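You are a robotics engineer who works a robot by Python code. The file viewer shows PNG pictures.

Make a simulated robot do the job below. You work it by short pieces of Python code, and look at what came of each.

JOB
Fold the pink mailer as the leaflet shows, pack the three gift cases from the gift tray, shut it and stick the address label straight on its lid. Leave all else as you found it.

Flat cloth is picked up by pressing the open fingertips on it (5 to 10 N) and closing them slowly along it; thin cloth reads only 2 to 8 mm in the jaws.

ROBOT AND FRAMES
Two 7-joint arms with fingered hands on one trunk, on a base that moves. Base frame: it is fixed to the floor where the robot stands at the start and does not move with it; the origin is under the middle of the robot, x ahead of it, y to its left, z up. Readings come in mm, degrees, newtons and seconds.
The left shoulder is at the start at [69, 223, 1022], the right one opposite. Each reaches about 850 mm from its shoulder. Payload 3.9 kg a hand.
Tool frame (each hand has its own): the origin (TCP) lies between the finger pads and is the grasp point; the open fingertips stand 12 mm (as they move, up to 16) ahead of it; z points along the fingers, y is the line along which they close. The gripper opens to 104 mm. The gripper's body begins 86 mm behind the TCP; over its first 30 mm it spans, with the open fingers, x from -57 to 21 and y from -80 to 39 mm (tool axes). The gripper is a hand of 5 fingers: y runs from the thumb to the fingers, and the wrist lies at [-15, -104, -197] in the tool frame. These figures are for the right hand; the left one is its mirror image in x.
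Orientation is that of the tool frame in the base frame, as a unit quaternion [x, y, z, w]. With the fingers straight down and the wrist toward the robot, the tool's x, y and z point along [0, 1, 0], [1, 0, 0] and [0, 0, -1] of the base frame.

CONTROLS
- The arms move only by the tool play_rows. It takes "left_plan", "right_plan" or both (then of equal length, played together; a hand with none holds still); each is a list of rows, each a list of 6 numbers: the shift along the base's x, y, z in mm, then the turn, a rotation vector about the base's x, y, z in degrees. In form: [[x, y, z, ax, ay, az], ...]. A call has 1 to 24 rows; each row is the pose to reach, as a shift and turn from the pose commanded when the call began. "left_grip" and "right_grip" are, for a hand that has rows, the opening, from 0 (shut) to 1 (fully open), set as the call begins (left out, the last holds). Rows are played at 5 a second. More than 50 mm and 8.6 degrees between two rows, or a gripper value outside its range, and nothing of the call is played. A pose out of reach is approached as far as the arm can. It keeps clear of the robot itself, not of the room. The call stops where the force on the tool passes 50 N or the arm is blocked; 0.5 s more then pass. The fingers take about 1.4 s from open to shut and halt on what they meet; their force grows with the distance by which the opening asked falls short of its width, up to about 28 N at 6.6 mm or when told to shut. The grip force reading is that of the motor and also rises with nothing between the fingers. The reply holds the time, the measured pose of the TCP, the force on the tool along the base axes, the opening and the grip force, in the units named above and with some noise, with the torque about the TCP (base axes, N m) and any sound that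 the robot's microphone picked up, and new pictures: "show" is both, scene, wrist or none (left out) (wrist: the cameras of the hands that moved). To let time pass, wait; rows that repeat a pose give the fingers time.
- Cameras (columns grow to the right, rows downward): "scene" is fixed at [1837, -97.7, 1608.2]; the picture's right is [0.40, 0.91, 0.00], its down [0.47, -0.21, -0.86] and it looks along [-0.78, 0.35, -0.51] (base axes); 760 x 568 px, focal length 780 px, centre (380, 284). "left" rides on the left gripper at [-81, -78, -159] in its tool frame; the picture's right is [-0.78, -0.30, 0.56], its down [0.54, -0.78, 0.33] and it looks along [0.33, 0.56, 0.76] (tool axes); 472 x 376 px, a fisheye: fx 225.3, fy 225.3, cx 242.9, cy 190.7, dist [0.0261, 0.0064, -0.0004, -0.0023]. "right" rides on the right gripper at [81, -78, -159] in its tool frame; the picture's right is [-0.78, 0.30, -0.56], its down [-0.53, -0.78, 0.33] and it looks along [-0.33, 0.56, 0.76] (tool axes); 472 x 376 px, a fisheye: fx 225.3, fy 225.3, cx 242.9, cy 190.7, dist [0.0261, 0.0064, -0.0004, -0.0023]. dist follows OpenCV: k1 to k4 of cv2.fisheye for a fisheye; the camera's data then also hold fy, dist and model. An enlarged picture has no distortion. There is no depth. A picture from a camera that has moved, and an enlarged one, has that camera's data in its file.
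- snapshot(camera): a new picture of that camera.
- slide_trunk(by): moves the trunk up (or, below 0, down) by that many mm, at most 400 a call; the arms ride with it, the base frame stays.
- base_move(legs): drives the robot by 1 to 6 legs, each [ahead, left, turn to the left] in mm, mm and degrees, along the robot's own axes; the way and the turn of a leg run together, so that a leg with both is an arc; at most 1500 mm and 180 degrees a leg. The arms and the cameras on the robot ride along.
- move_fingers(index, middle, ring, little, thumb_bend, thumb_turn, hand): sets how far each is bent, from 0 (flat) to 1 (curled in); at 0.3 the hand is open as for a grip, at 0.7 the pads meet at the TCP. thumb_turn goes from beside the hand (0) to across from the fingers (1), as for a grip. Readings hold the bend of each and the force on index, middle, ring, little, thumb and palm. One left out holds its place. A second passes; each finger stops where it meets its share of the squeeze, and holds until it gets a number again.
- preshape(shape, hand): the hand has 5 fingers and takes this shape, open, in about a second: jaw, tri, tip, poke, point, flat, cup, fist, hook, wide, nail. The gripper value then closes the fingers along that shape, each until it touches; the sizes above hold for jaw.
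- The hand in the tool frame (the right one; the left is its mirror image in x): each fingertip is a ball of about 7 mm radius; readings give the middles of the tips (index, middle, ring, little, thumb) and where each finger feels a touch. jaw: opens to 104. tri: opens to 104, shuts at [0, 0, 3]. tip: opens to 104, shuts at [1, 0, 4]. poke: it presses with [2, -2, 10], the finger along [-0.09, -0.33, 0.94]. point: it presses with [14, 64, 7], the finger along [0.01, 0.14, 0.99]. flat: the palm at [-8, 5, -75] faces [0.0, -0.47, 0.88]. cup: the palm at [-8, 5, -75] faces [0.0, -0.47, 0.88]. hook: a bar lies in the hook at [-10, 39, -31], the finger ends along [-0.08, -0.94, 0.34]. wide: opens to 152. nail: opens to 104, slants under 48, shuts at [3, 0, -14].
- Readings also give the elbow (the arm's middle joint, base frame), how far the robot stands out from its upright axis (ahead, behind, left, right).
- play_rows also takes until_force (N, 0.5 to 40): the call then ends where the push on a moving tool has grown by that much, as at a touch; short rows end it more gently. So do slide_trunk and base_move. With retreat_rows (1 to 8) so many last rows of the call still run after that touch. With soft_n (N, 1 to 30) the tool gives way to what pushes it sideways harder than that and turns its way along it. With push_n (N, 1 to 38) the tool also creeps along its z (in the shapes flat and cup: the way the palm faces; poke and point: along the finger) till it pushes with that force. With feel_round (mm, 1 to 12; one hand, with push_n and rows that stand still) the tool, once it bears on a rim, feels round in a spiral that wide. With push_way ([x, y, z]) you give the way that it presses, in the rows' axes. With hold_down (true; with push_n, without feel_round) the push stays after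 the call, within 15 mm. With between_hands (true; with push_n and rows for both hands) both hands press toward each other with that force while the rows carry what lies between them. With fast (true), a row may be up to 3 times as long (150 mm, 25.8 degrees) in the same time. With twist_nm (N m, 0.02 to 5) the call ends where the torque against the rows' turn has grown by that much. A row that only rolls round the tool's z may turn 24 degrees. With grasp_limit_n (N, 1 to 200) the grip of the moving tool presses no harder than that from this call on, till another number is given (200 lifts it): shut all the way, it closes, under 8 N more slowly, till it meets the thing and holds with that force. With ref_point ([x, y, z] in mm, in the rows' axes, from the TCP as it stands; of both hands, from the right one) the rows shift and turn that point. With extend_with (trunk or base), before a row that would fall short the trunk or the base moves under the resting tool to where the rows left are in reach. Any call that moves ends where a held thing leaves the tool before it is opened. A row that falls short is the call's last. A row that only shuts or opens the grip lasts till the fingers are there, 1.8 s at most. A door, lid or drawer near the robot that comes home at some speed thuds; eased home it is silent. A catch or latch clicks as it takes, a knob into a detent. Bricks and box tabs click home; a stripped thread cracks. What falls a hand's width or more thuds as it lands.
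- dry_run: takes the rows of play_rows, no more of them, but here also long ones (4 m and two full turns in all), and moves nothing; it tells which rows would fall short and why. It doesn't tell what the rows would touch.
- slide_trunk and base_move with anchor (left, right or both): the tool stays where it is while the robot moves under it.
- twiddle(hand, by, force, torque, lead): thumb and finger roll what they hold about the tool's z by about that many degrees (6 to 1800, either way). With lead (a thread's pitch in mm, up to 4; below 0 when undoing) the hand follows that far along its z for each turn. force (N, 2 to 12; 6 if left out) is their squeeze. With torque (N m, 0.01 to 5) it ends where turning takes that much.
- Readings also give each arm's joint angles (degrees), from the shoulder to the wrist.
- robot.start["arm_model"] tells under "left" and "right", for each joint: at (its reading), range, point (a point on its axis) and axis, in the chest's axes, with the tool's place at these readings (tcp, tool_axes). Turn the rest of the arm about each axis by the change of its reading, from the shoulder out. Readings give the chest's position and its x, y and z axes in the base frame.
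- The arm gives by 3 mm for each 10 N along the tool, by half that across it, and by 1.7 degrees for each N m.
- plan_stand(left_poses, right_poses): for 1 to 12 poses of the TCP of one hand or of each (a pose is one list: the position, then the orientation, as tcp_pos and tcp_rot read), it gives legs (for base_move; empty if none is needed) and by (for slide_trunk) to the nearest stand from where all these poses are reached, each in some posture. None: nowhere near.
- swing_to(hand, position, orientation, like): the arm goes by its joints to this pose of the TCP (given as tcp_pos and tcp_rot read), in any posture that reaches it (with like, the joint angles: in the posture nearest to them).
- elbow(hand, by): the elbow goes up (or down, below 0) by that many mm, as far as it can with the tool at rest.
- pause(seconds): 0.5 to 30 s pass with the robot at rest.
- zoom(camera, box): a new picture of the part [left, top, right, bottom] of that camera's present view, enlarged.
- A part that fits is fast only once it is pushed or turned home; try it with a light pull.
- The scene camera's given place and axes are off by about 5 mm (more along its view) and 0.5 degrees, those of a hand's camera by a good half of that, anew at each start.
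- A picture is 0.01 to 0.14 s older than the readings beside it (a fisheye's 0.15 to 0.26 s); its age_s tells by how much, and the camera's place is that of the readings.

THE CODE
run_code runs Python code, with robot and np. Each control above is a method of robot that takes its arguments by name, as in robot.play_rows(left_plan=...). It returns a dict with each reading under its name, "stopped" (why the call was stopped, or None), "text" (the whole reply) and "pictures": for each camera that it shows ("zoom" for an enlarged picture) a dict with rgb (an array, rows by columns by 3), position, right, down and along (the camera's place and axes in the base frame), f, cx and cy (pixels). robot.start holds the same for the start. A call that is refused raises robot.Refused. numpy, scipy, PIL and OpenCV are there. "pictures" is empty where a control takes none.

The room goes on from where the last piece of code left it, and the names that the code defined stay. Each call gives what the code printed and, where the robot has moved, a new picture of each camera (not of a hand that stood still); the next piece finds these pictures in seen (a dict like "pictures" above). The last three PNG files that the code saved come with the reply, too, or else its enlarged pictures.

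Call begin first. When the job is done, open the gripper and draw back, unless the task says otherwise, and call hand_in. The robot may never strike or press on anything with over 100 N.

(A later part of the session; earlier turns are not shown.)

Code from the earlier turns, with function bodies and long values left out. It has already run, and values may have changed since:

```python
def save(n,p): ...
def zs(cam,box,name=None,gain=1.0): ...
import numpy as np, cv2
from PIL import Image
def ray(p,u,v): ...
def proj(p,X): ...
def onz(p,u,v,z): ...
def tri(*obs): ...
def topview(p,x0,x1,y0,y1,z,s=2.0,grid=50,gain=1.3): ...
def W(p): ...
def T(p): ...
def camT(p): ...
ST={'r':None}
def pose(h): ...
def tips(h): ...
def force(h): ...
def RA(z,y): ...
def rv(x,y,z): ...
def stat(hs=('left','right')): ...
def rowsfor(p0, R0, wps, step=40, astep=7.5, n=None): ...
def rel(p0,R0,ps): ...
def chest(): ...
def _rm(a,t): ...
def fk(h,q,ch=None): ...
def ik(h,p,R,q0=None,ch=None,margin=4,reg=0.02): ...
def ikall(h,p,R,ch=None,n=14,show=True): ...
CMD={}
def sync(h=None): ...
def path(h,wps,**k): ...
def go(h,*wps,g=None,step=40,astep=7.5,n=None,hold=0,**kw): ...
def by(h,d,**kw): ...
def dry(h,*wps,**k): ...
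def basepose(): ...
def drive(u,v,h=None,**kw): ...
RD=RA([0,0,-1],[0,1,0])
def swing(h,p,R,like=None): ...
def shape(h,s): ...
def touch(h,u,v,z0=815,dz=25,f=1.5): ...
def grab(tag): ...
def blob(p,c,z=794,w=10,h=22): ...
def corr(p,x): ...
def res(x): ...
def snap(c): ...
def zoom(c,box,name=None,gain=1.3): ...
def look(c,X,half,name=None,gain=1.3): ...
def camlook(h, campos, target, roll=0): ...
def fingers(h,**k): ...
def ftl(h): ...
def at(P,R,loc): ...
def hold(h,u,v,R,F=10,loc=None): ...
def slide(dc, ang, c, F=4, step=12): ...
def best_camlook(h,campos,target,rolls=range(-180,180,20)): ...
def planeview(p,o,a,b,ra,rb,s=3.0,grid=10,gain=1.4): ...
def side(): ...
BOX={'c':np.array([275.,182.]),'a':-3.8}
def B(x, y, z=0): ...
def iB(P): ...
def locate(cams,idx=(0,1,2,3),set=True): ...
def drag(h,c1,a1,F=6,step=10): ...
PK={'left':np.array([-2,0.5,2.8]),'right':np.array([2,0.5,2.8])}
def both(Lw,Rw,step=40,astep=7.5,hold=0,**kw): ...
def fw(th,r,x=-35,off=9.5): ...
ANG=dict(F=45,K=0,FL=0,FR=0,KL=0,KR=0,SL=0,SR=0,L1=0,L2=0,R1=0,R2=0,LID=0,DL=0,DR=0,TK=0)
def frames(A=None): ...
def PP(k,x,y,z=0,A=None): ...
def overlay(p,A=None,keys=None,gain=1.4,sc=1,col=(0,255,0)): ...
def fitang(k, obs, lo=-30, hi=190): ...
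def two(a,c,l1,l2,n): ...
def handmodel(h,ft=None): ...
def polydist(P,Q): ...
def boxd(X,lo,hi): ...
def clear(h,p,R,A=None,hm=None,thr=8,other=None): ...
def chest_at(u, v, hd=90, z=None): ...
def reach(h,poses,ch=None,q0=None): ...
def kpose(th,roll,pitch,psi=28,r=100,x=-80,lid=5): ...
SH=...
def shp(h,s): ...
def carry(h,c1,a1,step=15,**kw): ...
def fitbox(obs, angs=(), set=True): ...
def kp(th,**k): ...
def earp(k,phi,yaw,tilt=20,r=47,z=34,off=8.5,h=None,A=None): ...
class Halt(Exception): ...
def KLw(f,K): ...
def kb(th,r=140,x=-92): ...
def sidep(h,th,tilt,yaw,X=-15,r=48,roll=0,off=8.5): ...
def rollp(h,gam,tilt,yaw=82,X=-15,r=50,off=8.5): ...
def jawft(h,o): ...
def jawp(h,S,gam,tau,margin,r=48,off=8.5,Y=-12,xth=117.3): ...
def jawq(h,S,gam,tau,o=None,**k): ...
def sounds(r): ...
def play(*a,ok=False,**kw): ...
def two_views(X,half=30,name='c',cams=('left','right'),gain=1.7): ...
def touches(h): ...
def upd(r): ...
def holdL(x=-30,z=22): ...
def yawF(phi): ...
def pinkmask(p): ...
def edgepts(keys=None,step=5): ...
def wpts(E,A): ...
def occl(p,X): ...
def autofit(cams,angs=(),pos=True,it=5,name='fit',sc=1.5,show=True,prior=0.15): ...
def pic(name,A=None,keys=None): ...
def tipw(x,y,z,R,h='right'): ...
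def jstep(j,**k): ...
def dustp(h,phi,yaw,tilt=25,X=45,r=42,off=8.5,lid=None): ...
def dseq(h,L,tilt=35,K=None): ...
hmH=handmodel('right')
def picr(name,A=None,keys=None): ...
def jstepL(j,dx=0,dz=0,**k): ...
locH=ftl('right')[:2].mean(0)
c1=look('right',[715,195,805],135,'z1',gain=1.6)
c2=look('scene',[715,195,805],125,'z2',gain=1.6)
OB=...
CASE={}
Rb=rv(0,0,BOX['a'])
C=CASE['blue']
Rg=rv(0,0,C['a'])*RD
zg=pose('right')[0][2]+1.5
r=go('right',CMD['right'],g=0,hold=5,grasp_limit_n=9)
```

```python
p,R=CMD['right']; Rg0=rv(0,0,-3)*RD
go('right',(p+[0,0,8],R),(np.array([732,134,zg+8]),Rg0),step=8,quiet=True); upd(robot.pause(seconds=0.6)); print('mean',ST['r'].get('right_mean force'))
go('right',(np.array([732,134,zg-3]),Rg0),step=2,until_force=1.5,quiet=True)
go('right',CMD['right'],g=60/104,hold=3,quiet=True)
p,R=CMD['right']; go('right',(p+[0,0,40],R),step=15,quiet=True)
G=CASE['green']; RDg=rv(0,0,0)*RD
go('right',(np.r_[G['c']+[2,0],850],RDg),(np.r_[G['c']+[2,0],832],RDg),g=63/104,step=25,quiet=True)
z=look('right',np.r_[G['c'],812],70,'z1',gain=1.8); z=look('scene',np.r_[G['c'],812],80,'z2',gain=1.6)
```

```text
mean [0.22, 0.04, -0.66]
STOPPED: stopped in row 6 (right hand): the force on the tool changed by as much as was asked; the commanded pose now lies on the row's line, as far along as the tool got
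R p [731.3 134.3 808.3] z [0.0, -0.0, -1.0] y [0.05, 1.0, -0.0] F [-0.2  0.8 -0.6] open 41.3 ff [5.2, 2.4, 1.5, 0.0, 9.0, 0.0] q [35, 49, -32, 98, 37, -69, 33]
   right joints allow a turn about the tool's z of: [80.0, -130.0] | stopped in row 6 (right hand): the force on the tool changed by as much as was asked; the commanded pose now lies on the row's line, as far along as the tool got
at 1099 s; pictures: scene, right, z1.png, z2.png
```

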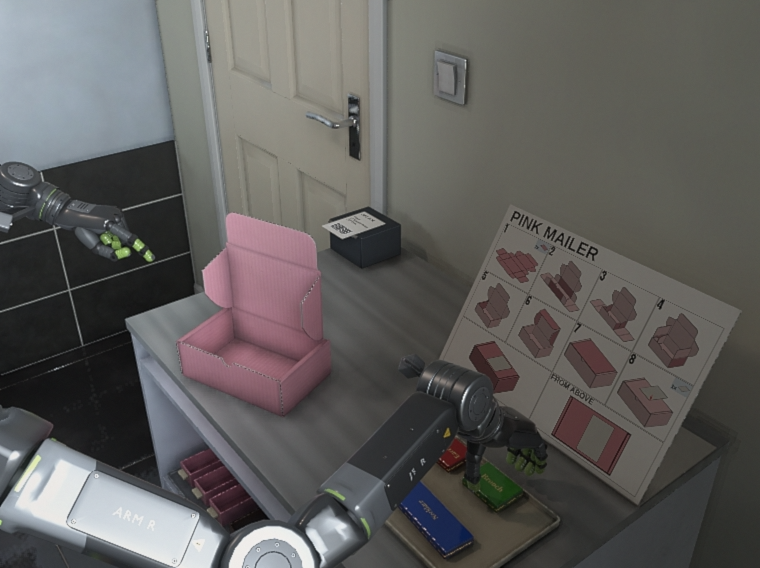

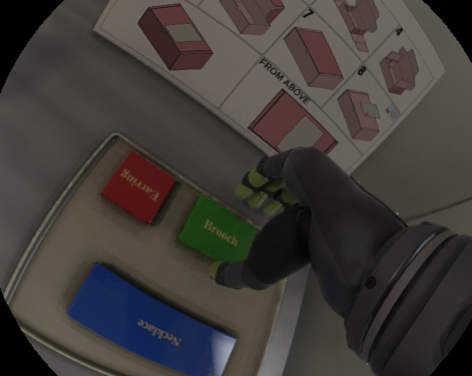

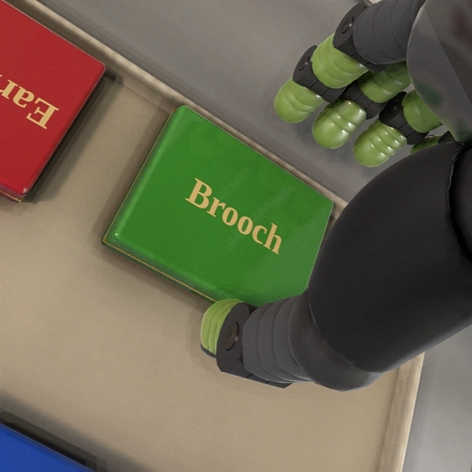

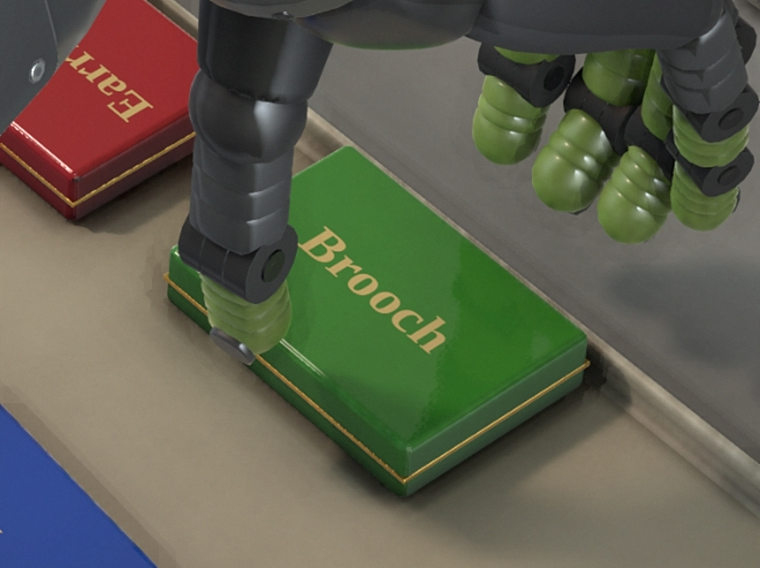

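```python
tg=G['c']+[2,0]
r=go('right',(np.r_[tg,813],RDg),step=3,until_force=2,quiet=True); print(pose('right')[0],r['right_finger forces'])
r=go('right',(np.r_[tg+[0,-14],CMD['right'][0][2]],RDg),step=2.5,until_force=2.5,quiet=True); print(pose('right')[0],r['right_finger forces'])
z=look('scene',np.r_[G['c'],812],80,'z2',gain=1.6); z=look('right',np.r_[G['c'],812],70,'z1',gain=1.8)
```

```text
[753.7 236.5 811.2] [0.0, 0.0, 0.0, 0.1, 0.1, 0.0]
STOPPED: stopped in row 6 (right hand): the force on the tool changed by as much as was asked; the commanded pose now lies on the row's line, as far along as the tool got
R p [753.4 229.2 811.6] z [-0.0, -0.0, -1.0] y [0.0, 1.0, -0.0] F [ 0.2  3.5 -0.4] open 63.6 ff [0.0, 2.2, 0.1, 0.0, 0.1, 0.0] q [49, 38, -34, 72, 42, -63, 14]
   right joints allow a turn about the tool's z of: [100.0, -60.0] | stopped in row 6 (right hand): the force on the tool changed by as much as was asked; the commanded pose now lies on the row's line, as far along as the tool got
[753.4 229.2 811.6] [0.0, 2.2, 0.1, 0.0, 0.1, 0.0]
at 1103 s; pictures: scene, right, z2.png, z1.png
```

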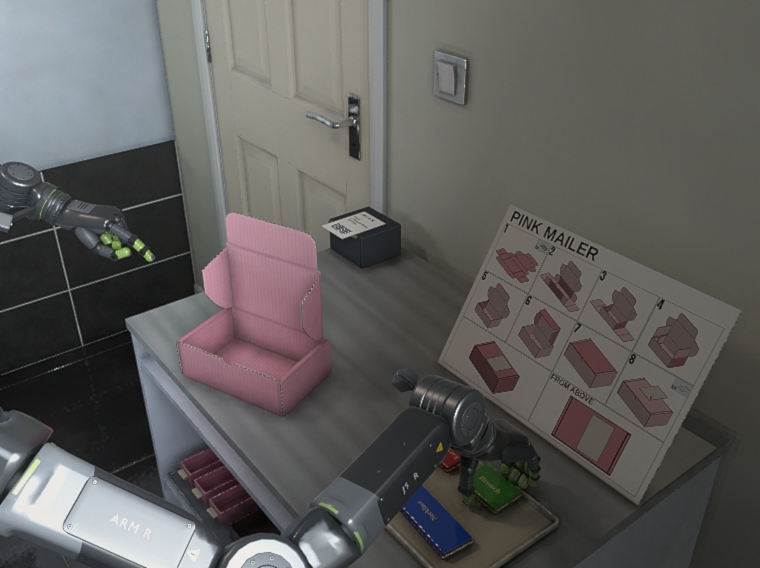

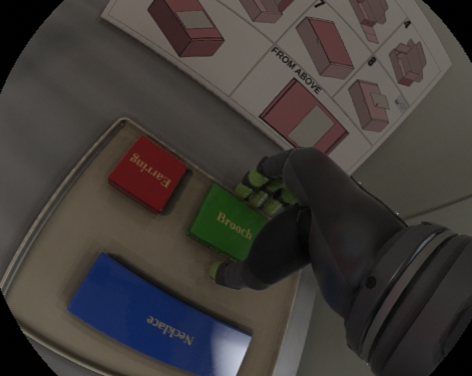

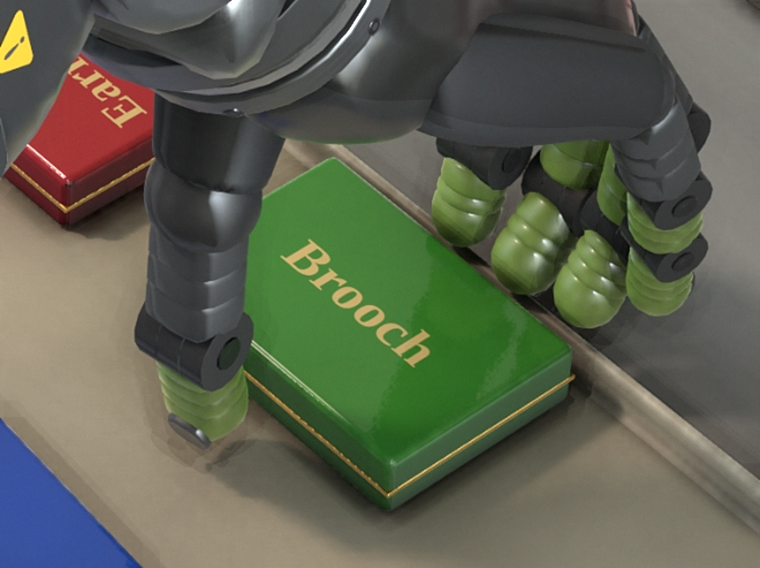

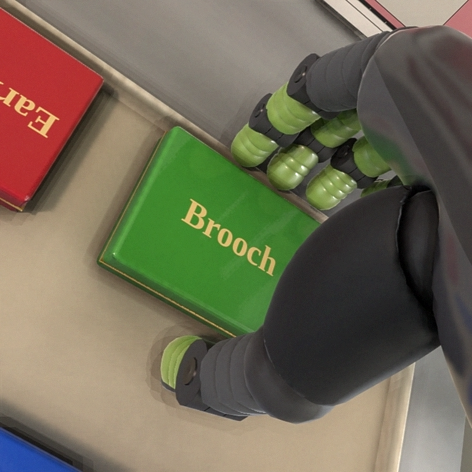

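```python
p,R=CMD['right']
go('right',(p+[0,4,0],R),(p+[0,4,22],R),step=8,quiet=True)
tg=np.array([753,231.])
go('right',(np.r_[tg,832],RDg),g=16/104,hold=4,quiet=True)
r=go('right',(np.r_[tg,812],RDg),step=2.5,until_force=2,quiet=True); print(pose('right')[0],tips('right')[:,2],r['right_finger forces'])
p,R=CMD['right']
r=go('right',(p,R),hold=2,push_n=3,quiet=True)
p,R=CMD['right']
r=go('right',(p+[0,-22,0],R),step=4,push_n=3); print(pose('right')[0],r['right_finger forces'])
p,R=CMD['right']; go('right',(p+[0,0,25],R),step=8,quiet=True); sync('right')
z=look('scene',np.r_[G['c']+[-30,-20],812],110,'z2',gain=1.6)
```

```text
STOPPED: stopped in row 7 (right hand): the force on the tool changed by as much as was asked; the commanded pose now lies on the row's line, as far along as the tool got
R p [753.1 231.  821.3] z [-0.0, -0.0, -1.0] y [-0.01, 1.0, -0.0] F [ 0.6  0.4 -0.8] open 18.1 ff [0.0, 0.0, 0.0, 0.1, 0.1, 0.0] q [50, 38, -34, 72, 42, -64, 13]
   right joints allow a turn about the tool's z of: [100.0, -60.0] | stopped in row 7 (right hand): the force on the tool changed by as much as was asked; the commanded pose now lies on the row's line, as far along as the tool got
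[753.1 231.  821.3] [817.3 817.1 820.8 834.4 818.5] [0.0, 0.0, 0.0, 0.1, 0.1, 0.0]
R p [752.9 209.6 820.4] z [-0.01, 0.0, -1.0] y [-0.0, 1.0, 0.0] F [0.2 0.8 2.6] open 16.0 ff [2.8, 0.1, 0.1, 0.0, 0.0, 0.0] q [46, 41, -33, 78, 42, -65, 16]
   right joints allow a turn about the tool's z of: [110.0, -70.0]
[752.9 209.6 820.4] [2.8, 0.1, 0.1, 0.0, 0.0, 0.0]
at 1111 s; pictures: scene, right, z2.png
```

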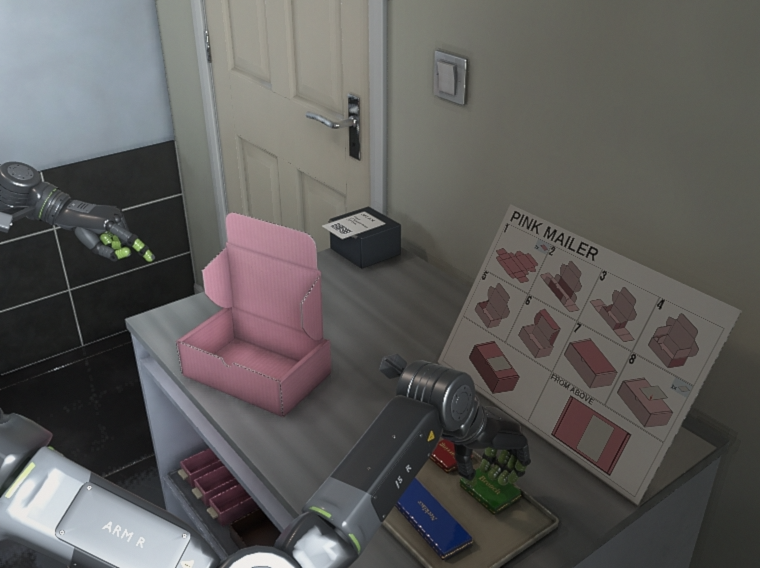

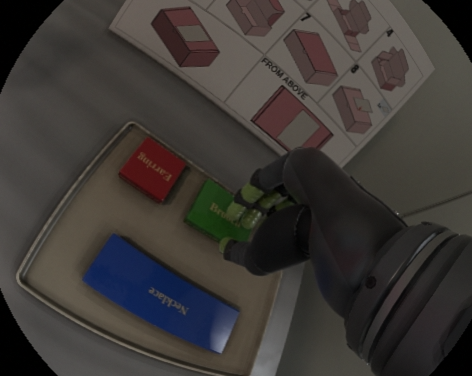

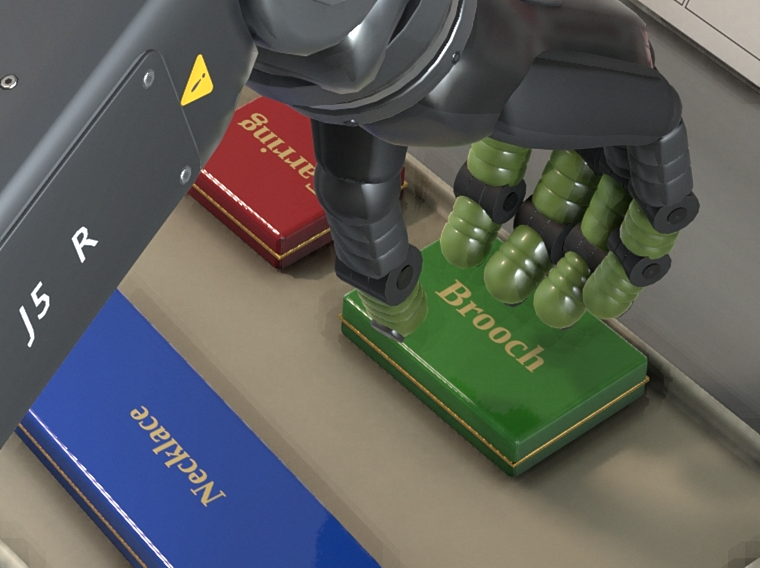

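```python
tg=np.array([753,226.5])
go('right',(np.r_[tg,835],RDg),g=63/104,hold=4,quiet=True)
go('right',(np.r_[tg,824],RDg),step=5,quiet=True)
r=go('right',(np.r_[tg,811],RDg),step=1.3,until_force=2,quiet=True); print(pose('right')[0],tips('right')[:3].round(1),r['right_finger forces'],CMD['right'][0])
z=look('scene',np.r_[G['c'],812],60,'z2',gain=1.6); z=look('right',np.r_[G['c']+[0,15],812],45,'z1',gain=1.8)
```

```text
STOPPED: stopped in row 10 (right hand): the force on the tool changed by as much as was asked; the commanded pose now lies on the row's line, as far along as the tool got
R p [753.5 227.1 811.4] z [0.0, 0.0, -1.0] y [0.0, 1.0, 0.0] F [ 0.3 -0.5  0.2] open 63.8 ff [0.1, 0.4, 0.0, 0.0, 0.0, 0.0] q [48, 38, -33, 73, 41, -64, 14]
   right joints allow a turn about the tool's z of: [100.0, -60.0] | stopped in row 10 (right hand): the force on the tool changed by as much as was asked; the commanded pose now lies on the row's line, as far along as the tool got
[753.5 227.1 811.4] [[748.3 264.8 808.2]
 [763.5 264.4 807.2]
 [781.6 264.7 810.3]] [0.1, 0.4, 0.0, 0.0, 0.0, 0.0] [753.5 227.1 811.4]
at 1116 s; pictures: scene, right, z2.png, z1.png
```

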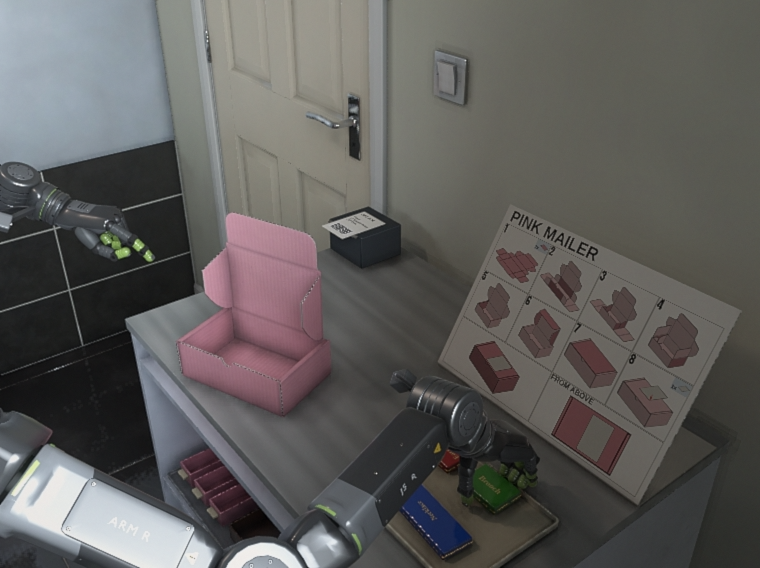

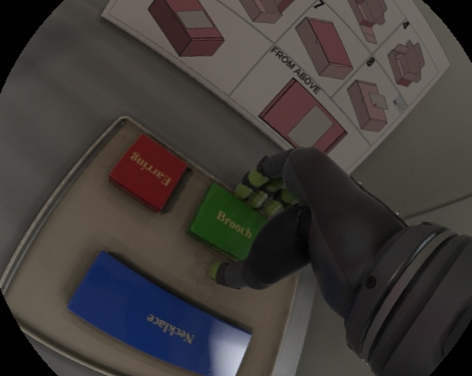

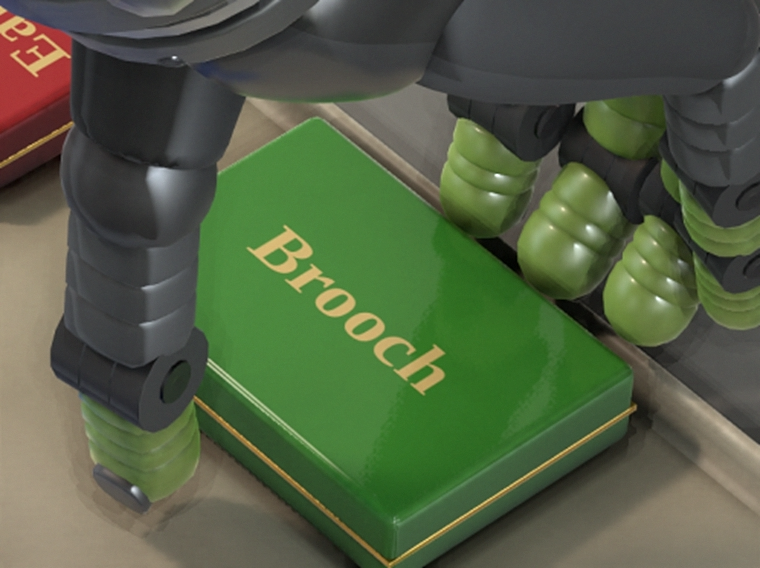

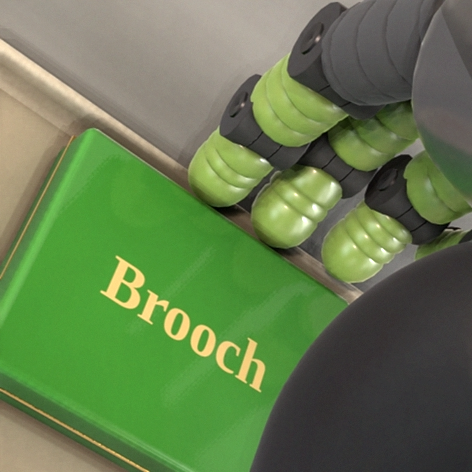

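```python
p,R=CMD['right']; p=np.array([753,226.5,p[2]+2.6])
go('right',(p,R),quiet=True)
r=go('right',(p+[0,-16,0],R),step=2.5,until_force=2.5,quiet=True); print(pose('right')[0],r['right_finger forces'])
z=look('scene',np.r_[G['c'],812],60,'z2',gain=1.6)
```

```text
[753.8 208.9 814.5] [0.2, 0.0, 0.0, 0.0, 0.0, 0.1]
at 1119 s; pictures: scene, right, z2.png
```

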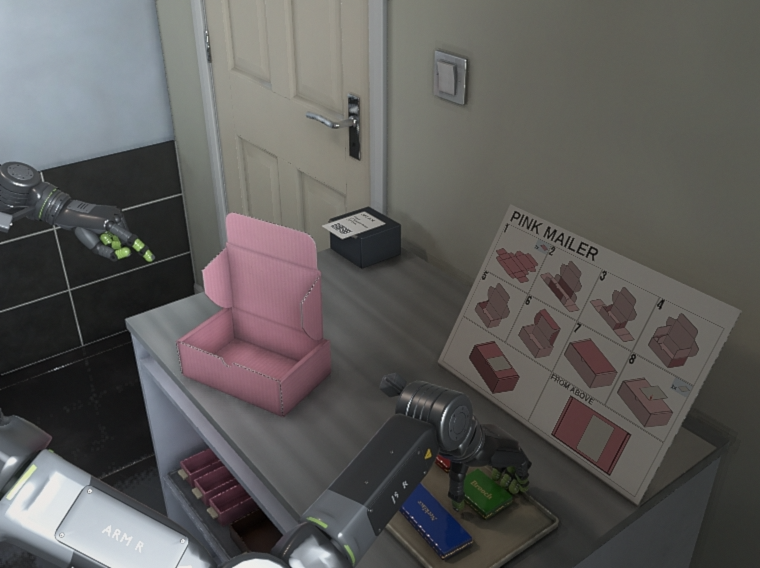

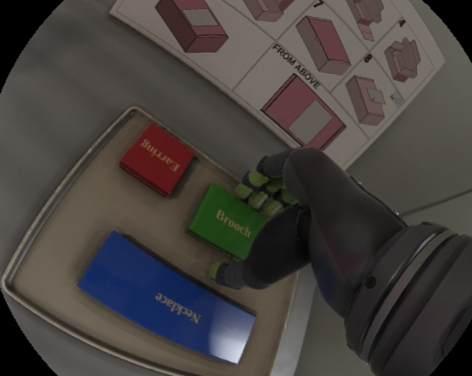

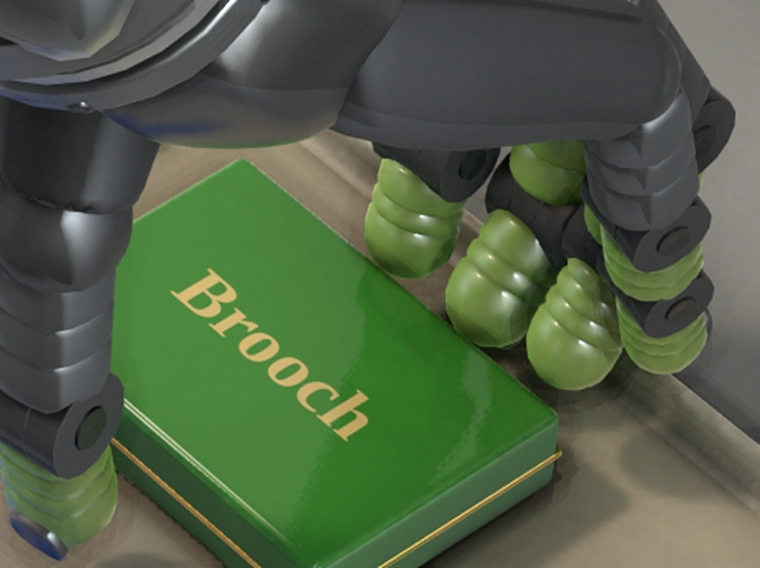

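```python
r=go('right',(np.array([753,212.5,814]),RDg),(np.array([753,212.5,807]),RDg),step=2,until_force=2.5,quiet=True); print(pose('right')[0],r['right_finger forces'])
p,R=CMD['right']
r=go('right',(np.array([753,214,p[2]]),R),g=0,hold=5,grasp_limit_n=9)
p,R=CMD['right']; zg=p[2]
go('right',(p+[0,0,15],R),(p+[0,-10,60],R),step=12,quiet=True)
go('right',(np.array([560,70,925.]),rv(0,0,15)*RD),step=30,quiet=True)
autofit([snap('left'),snap('right'),snap('scene')],angs=('LID','DL','DR'),it=4,sc=1.3); Rb=rv(0,0,BOX['a'])
z=look('right',pose('right')[0],55,'z1',gain=1.8)
print(ST['r']['right_opening'])
```

```text
[752.2 211.1 807.3] [0.0, 0.1, 0.0, 0.1, 0.0, 0.0]
R p [752.9 212.6 806.7] z [-0.0, -0.0, -1.0] y [0.0, 1.0, -0.0] F [ 0.1 -0.   0.8] open 47.2 ff [4.5, 2.1, 1.7, 0.0, 8.5, 0.0] q [46, 40, -33, 76, 41, -64, 16]
   right joints allow a turn about the tool's z of: [110.0, -70.0]
box [306.7 113.6] 21.0 {'LID': -0.1, 'DL': 84.8, 'DR': 82.4} n [379, 250, 198] med 2.11
46.4
at 1125 s; pictures: scene, right, fit.png, z1.png
```

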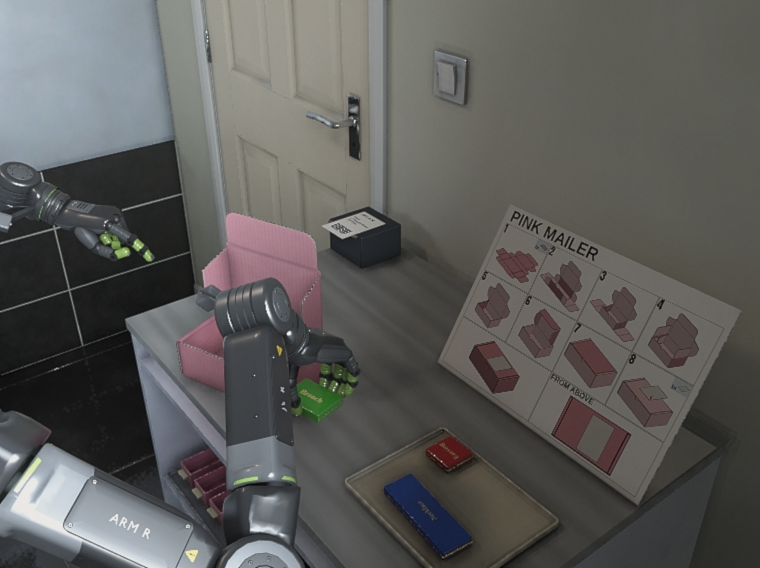

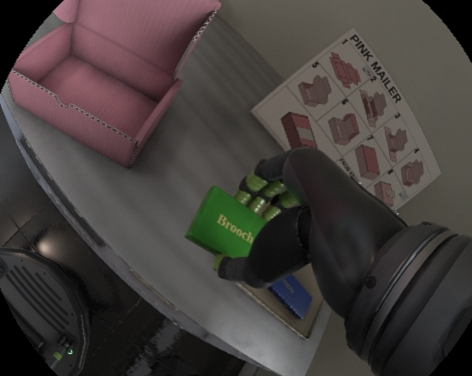

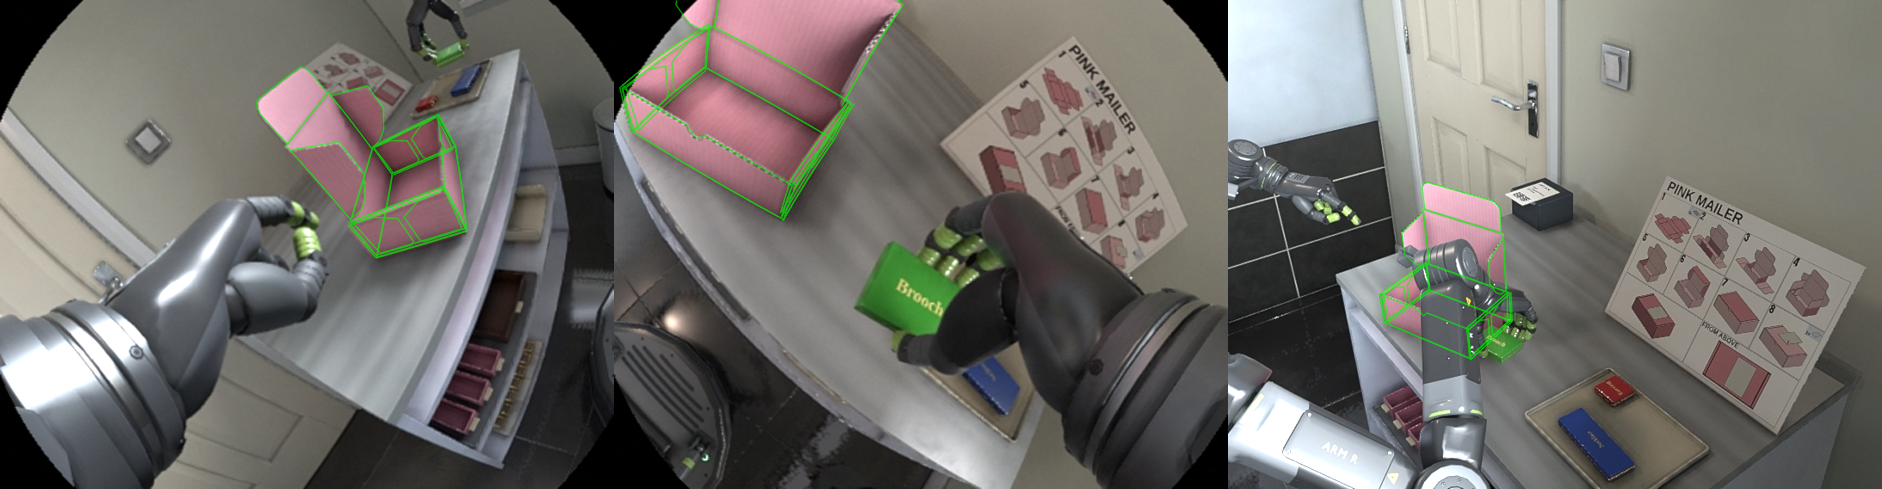

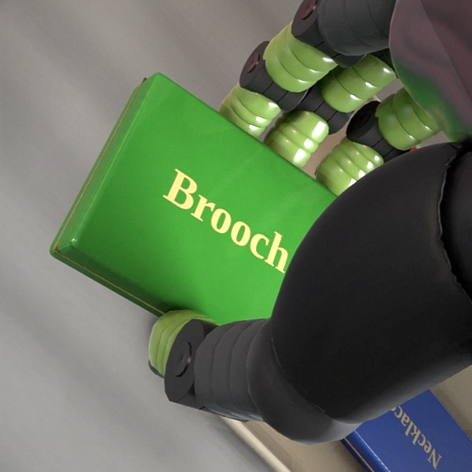

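```python
def boxlines(p,c,R,L,Wd,H,im=None,gain=1.6,col=(255,255,0)):
    im=np.clip(p['rgb']*gain,0,255).astype(np.uint8) if im is None else im
    V=np.array([[x*L/2,y*Wd/2,z*H/2] for z in(-1,1) for x,y in((-1,-1),(1,-1),(1,1),(-1,1))]); X=c+R.apply(V)
    for i,j in[(0,1),(1,2),(2,3),(3,0),(4,5),(5,6),(6,7),(7,4),(0,4),(1,5),(2,6),(3,7)]:
        uv=proj(p,np.linspace(X[i],X[j],6))-0.5; cv2.polylines(im,[np.round(uv*16).astype(np.int32)],False,col,1,cv2.LINE_AA,4)
    return im
p,R=pose('right'); Rc=R*RD.inv(); cc=p+Rc.apply([-2,0,-4.5])
zs=[look(c,cc,55) for c in('left','right','scene')]
ims=[boxlines(z,cc,Rc,69,50,15) for z in zs]
save('z1',np.hstack([cv2.resize(i,(int(i.shape[1]*472/i.shape[0]),472)) for i in ims]))
```

```text
at 1125 s; pictures: z1.png
```

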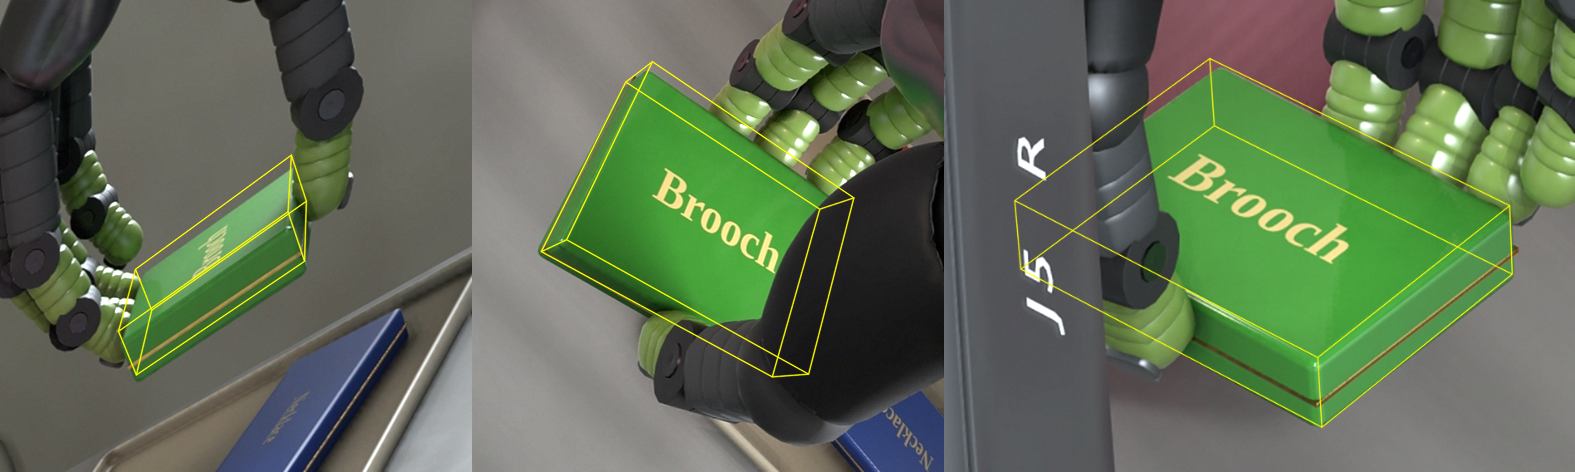

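```python
RB=Rb*RD
go('right',(B(60,-75,125),RB),(B(-53,-45,120),RB),(B(-53,-1,100),RB),step=30,quiet=True)
autofit([snap('right'),snap('scene')],angs=(),it=3,show=False); Rb=rv(0,0,BOX['a']); RB=Rb*RD
go('right',(B(-53,-1,85),RB),quiet=True)
r=go('right',(B(-53,-1,30),RB),step=8,until_force=2.5,quiet=True); print(iB(pose('right')[0]))
z=look('left',B(-53,0,45),95,'z1',gain=1.8); z=look('right',B(-53,0,30),80,'z2',gain=1.8)
```

```text
box [306.3 113.3] 21.2 {} n [305, 195] med 1.78
[-51.7  -3.9  28.8]
Traceback (most recent call last):
  File "code192", line 6, in <module>
    z=look('left',B(-53,0,45),95,'z1',gain=1.8); z=look('right',B(-53,0,30),80,'z2',gain=1.8)
  File "code19", line 7, in look
    return zoom(c,box,name,gain)
  File "code17", line 12, in zoom
    z=camT(zs(c,[int(b) for b in box],name,gain)); b2=corr(base,CAL[c])
           ~~^^^^^^^^^^^^^^^^^^^^^^^^^^^^^^^^^^^
TypeError: 'list' object is not callable
at 1132 s; pictures: scene, right
```

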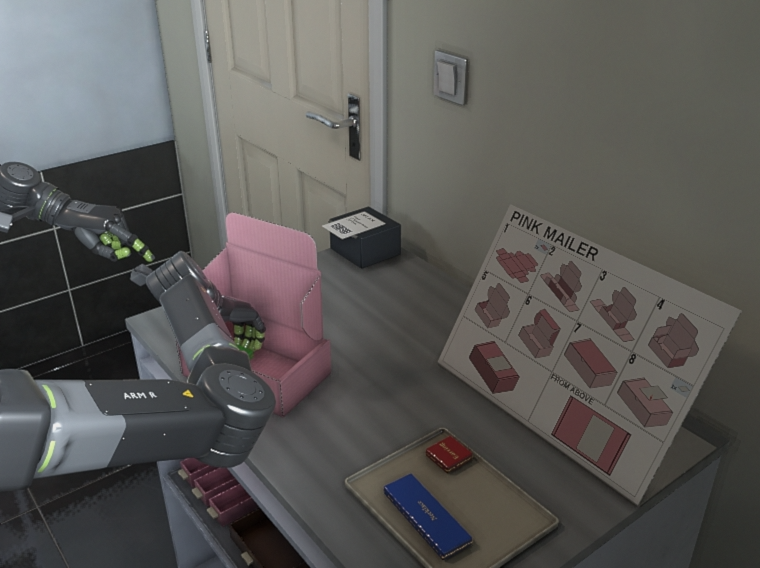

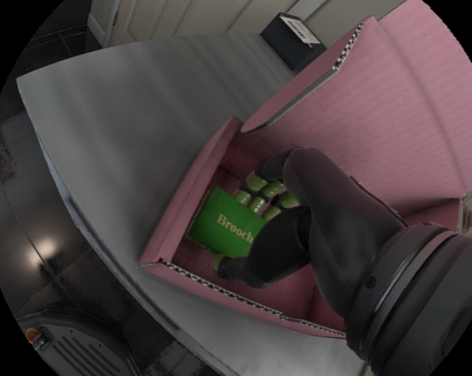

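```python
def zs(cam,box,name=None,gain=1.0):
    p=robot.zoom(camera=cam,box=list(box))['pictures']['zoom']
    if name: Image.fromarray(np.clip(p['rgb']*gain,0,255).astype(np.uint8)).save(name+'.png')
    return p
z=look('left',B(-53,0,65),95,'z1',gain=1.8); z=look('right',B(-53,0,30),80,'z2',gain=1.8)
print(force('right'),ST['r']['right_joint angles'])
```

```text
[-0.2 -0.   0. ] [65.7, -0.3, -79.1, 82.1, 29.8, -75.7, 59.0]
at 1132 s; pictures: z1.png, z2.png
```

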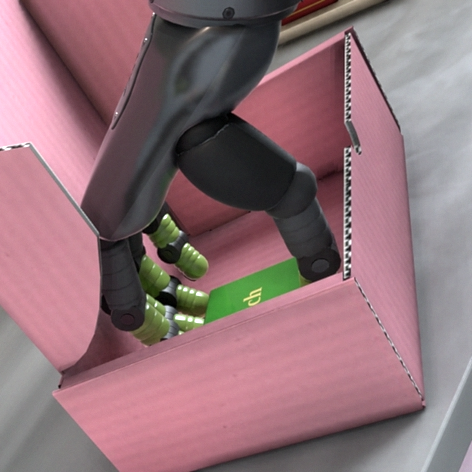

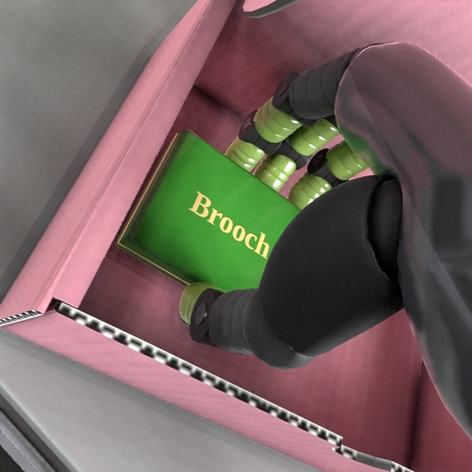

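```python
r=go('right',(B(-53,-1,10),RB),step=2,until_force=1.8,quiet=True); print(iB(pose('right')[0]))
go('right',CMD['right'],g=57/104,hold=3,quiet=True)
p,R=CMD['right']; go('right',(p+[0,0,28],R),step=8,quiet=True)
go('right',CMD['right'],g=4/104,hold=4,quiet=True); print(ftl('right'))
hc=handmodel('right')
for y,t in((-42,0),(-42,-8),(0,0),(2,0)): print(y,t,clear('right',B(-60,y,16),Rb*rv(t,0,0)*RD,hm=hc))
z=look('right',B(-53,0,10),80,'z2',gain=1.8)
save('z1',boxlines(z,B(-55,-1,10.2),Rb,69,50,15))
```

```text
STOPPED: stopped in row 10 (right hand): the force on the tool changed by as much as was asked; the commanded pose now lies on the row's line, as far along as the tool got
R p [258.7  91.7 804.9] z [0.0, -0.0, -1.0] y [-0.37, 0.93, -0.0] F [-0.1 -1.2 -0.2] open 47.2 ff [4.8, 3.0, 0.4, 0.1, 8.6, 0.0] q [64, -1, -80, 81, 28, -74, 59]
   right joints allow a turn about the tool's z of: [50.0, -100.0] | stopped in row 10 (right hand): the force on the tool changed by as much as was asked; the commanded pose now lies on the row's line, as far along as the tool got
[-52.2  -2.9  13.4]
[[  6.    9.2   3.6]
 [-11.5   8.7   3.8]
 [-26.8   8.9   0.2]
 [-43.3  12.5 -12.3]
 [ -0.5  -9.9   2.6]]
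-42 0 {'B:ringD': 6, 'B:idxD': 3, 'B:thD': 3, 'B:midD': 3, 'F:thD': -6, 'F:th': -10, 'table:idxD': 5, 'table:thD': 6, 'table:midD': 5}
-42 -8 {'B:ringD': 5, 'B:idxD': 1, 'B:thD': 5, 'B:midD': 1, 'F:thD': -3, 'F:th': -10, 'table:ringD': 8, 'table:idxD': 4, 'table:thD': 7, 'table:midD': 4}
0 0 {'B:ringD': 6, 'B:idxD': 3, 'B:thD': 3, 'B:midD': 3, 'table:idxD': 5, 'table:thD': 6, 'table:midD': 5}
2 0 {'B:ringD': 6, 'B:idxD': 3, 'B:thD': 3, 'B:midD': 3, 'table:idxD': 5, 'table:thD': 6, 'table:midD': 5}
at 1141 s; pictures: scene, right, z2.png, z1.png
```

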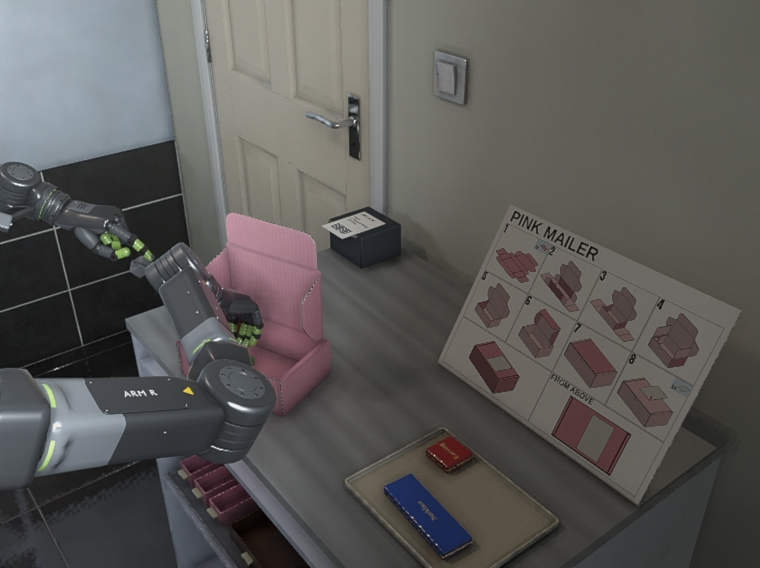

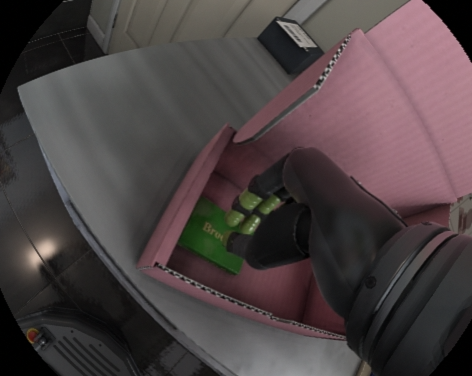

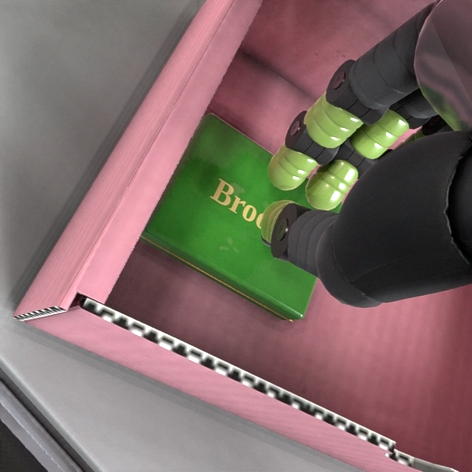

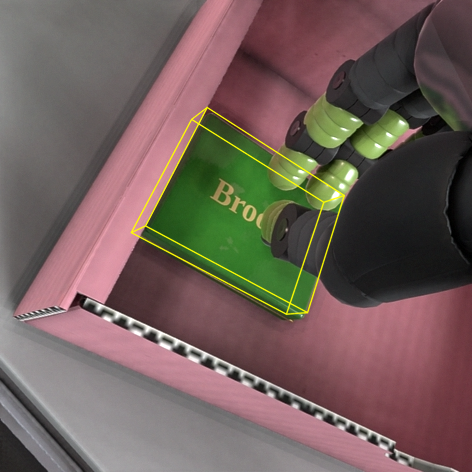

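```python
hp=handmodel('right',shp('right','poke')); print(SH['poke'])
def worst(h,hm,loc,R,pts,skip=('B:','table:')):
    out={}
    for P in pts:
        for k,v in clear(h,*at(P,R,loc),hm=hm,thr=12).items():
            if not k.startswith(skip): out[k]=min(v,out.get(k,99))
    return dict(sorted(out.items(),key=lambda x:x[1])[:4])
pts=[B(-55,y,13) for y in(-38,-20,-5,7)]
for t in(-20,-10,0,10):
    print('poke',t,worst('right',hp,PK['right'],Rb*rv(t,0,0)*RD,pts))
    print('hold',t,worst('right',hmH,locH,Rb*rv(t,0,0)*RD,pts))
for yaw in(30,60):
    for t in(-20,-10,0): print('poke yaw',yaw,t,worst('right',hp,PK['right'],Rb*rv(0,0,yaw)*rv(t,0,0)*RD,pts))
```

```text
[[  2.    0.5   2.8]
 [ -9.   -4.  -47. ]
 [-25.   -7.  -55.5]
 [-37.   -8.  -61. ]
 [  6.   -2.8 -41. ]]
poke -20 {'LID:mid': -7, 'LID:idx': -6, 'LID:palm': -5, 'F:th': -4}
hold -20 {'F:th': -1, 'F:thD': 0}
poke -10 {'F:th': -9, 'F:thD': 3, 'LID:mid': 5, 'LID:idx': 6}
hold -10 {'F:th': 1, 'F:thD': 6}
poke 0 {'F:th': -14, 'F:thD': -3}
hold 0 {'F:th': 2}
poke 10 {'F:th': -10, 'F:thD': -8, 'F:litD': 2, 'F:ringD': 3}
hold 10 {'F:th': 0}
poke yaw 30 -20 {'LID:palm': -13, 'LID:ring': -10, 'LID:lit': -9, 'K:lit': -9}
poke yaw 30 -10 {'F:th': -10, 'LID:palm': -7, 'LID:lit': -4, 'LID:ring': -1}
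poke yaw 30 0 {'F:th': -12, 'F:thD': -2, 'LID:palm': 6, 'LID:lit': 9}
poke yaw 60 -20 {'LID:palm': -14, 'L2:idx': -10, 'LID:lit': -10, 'L1:idx': -9}
poke yaw 60 -10 {'F:th': -7, 'LID:palm': -7, 'LID:lit': -6, 'DL:palm': -3}
poke yaw 60 0 {'F:th': -14, 'LID:palm': 0, 'LID:lit': 1, 'K:lit': 3}
at 1141 s; pictures: none, as the robot has not moved
```

```python
def pushshape():
    for i in range(2): fingers('right',index=.5,middle=.5,ring=.5,little=.5,thumb_bend=.0,thumb_turn=.8)
    return handmodel('right'),ftl('right')[:2].mean(0)
go('right',(B(-53,-10,85),RB),(B(-53,-70,105),RB),step=20,quiet=True)
hP,locP=pushshape(); print(ftl('right'))
pts=[B(-55,y,13) for y in(-42,-20,-5,7)]
print(worst('right',hP,locP,RB,pts,skip=()))
go('right',at(B(-56,-44,75),RB,locP),quiet=True)
r=go('right',at(B(-56,-44,13),RB,locP),step=8,until_force=2.5,quiet=True); print(iB(tips('right')[0]))
r=go('right',at(B(-56,-10,13),RB,locP),step=4,until_force=2.5,quiet=True); print(iB(tips('right')[0]))
z=look('right',B(-53,20,10),80,'z2',gain=1.8)
autofit([snap('left'),snap('right'),snap('scene')],angs=(),it=3,sc=1.3)
```

```text
[[  5.6  33.6   4.2]
 [-10.9  32.9   4.4]
 [-27.6  32.5   0.5]
 [-43.5  35.  -12.8]
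 [ 28.6 -79.  -11.3]]
{'B:idxD': 3, 'B:midD': 3, 'table:idxD': 6, 'table:midD': 6}
[-63.8 -43.   14.6]
STOPPED: stopped in row 7 (right hand): the force on the tool changed by as much as was asked; the commanded pose now lies on the row's line, as far along as the tool got
R p [271.4  38.8 810.5] z [0.0, -0.0, -1.0] y [-0.35, 0.94, -0.0] F [-1.1  0.4  0.2] open 101.2 ff [0.0, 0.1, 0.0, 0.1, 0.1, 0.0] q [62, 3, -82, 94, 26, -82, 66]
   right joints allow a turn about the tool's z of: [80.0, -140.0] | stopped in row 7 (right hand): the force on the tool changed by as much as was asked; the commanded pose now lies on the row's line, as far along as the tool got
[-64.7 -23.2  14.7]
box [303.  113.9] 20.4 {} n [298, 170, 243] med 2.33
at 1151 s; pictures: scene, right, z2.png, fit.png
```

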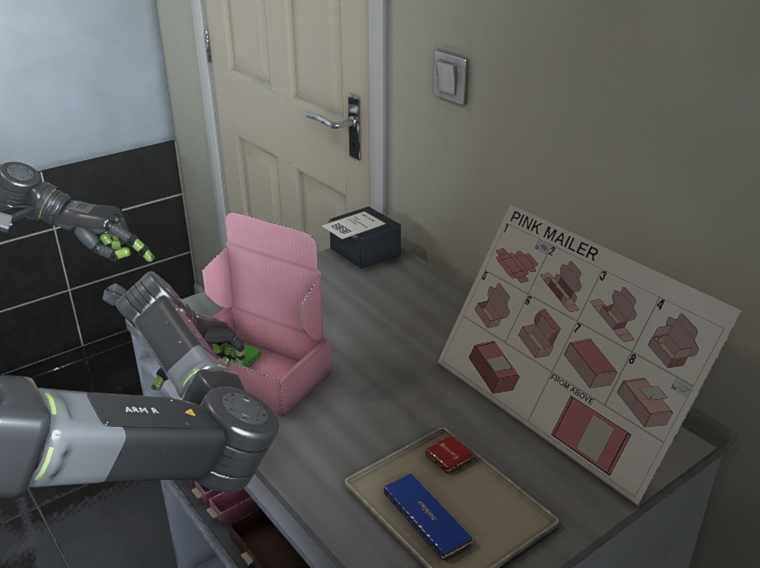

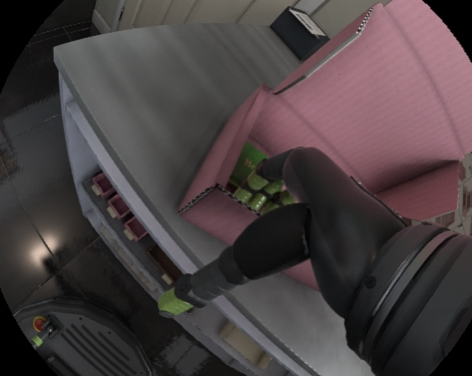

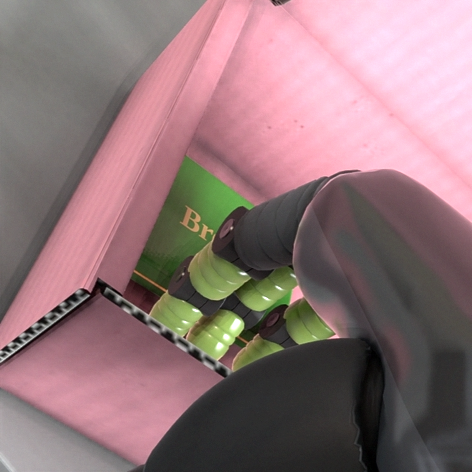

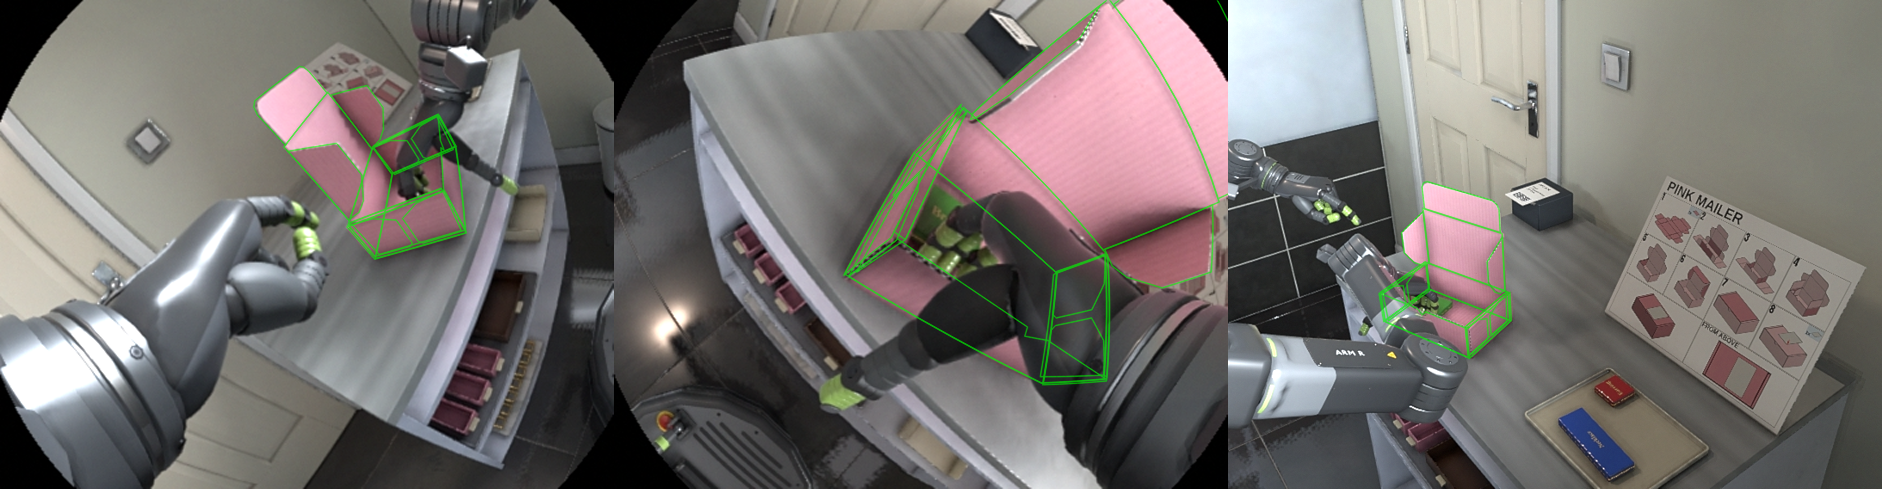

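```python
BOX['c']=np.array([306.3,113.5]);BOX['a']=21.0; Rb=rv(0,0,BOX['a']); RB=Rb*RD
r=go('right',at(B(-56,7,13),RB,locP),step=4,until_force=5,quiet=True); print(iB(tips('right')[0]),force('right'))
go('right',at(B(-56,-15,16),RB,locP),at(B(-50,-35,95),RB,locP),step=15,quiet=True)
go('right',(B(40,-90,135),RB),(np.array([560,80,920.]),rv(0,0,10)*RD),g=63/104,step=35,quiet=True)
autofit([snap('left'),snap('right'),snap('scene')],angs=(),it=3,sc=1.3)
z=look('scene',B(0,10,20),110,'z1',gain=1.5); z2=look('right',B(-20,20,15),110,'z2',gain=1.8)
```

```text
[-64.8   8.   14. ] [ 0.5 -0.3  1.5]
box [301.2 123. ] 19.0 {} n [381, 200, 217] med 2.58
at 1158 s; pictures: scene, right, fit.png, z1.png, z2.png
```

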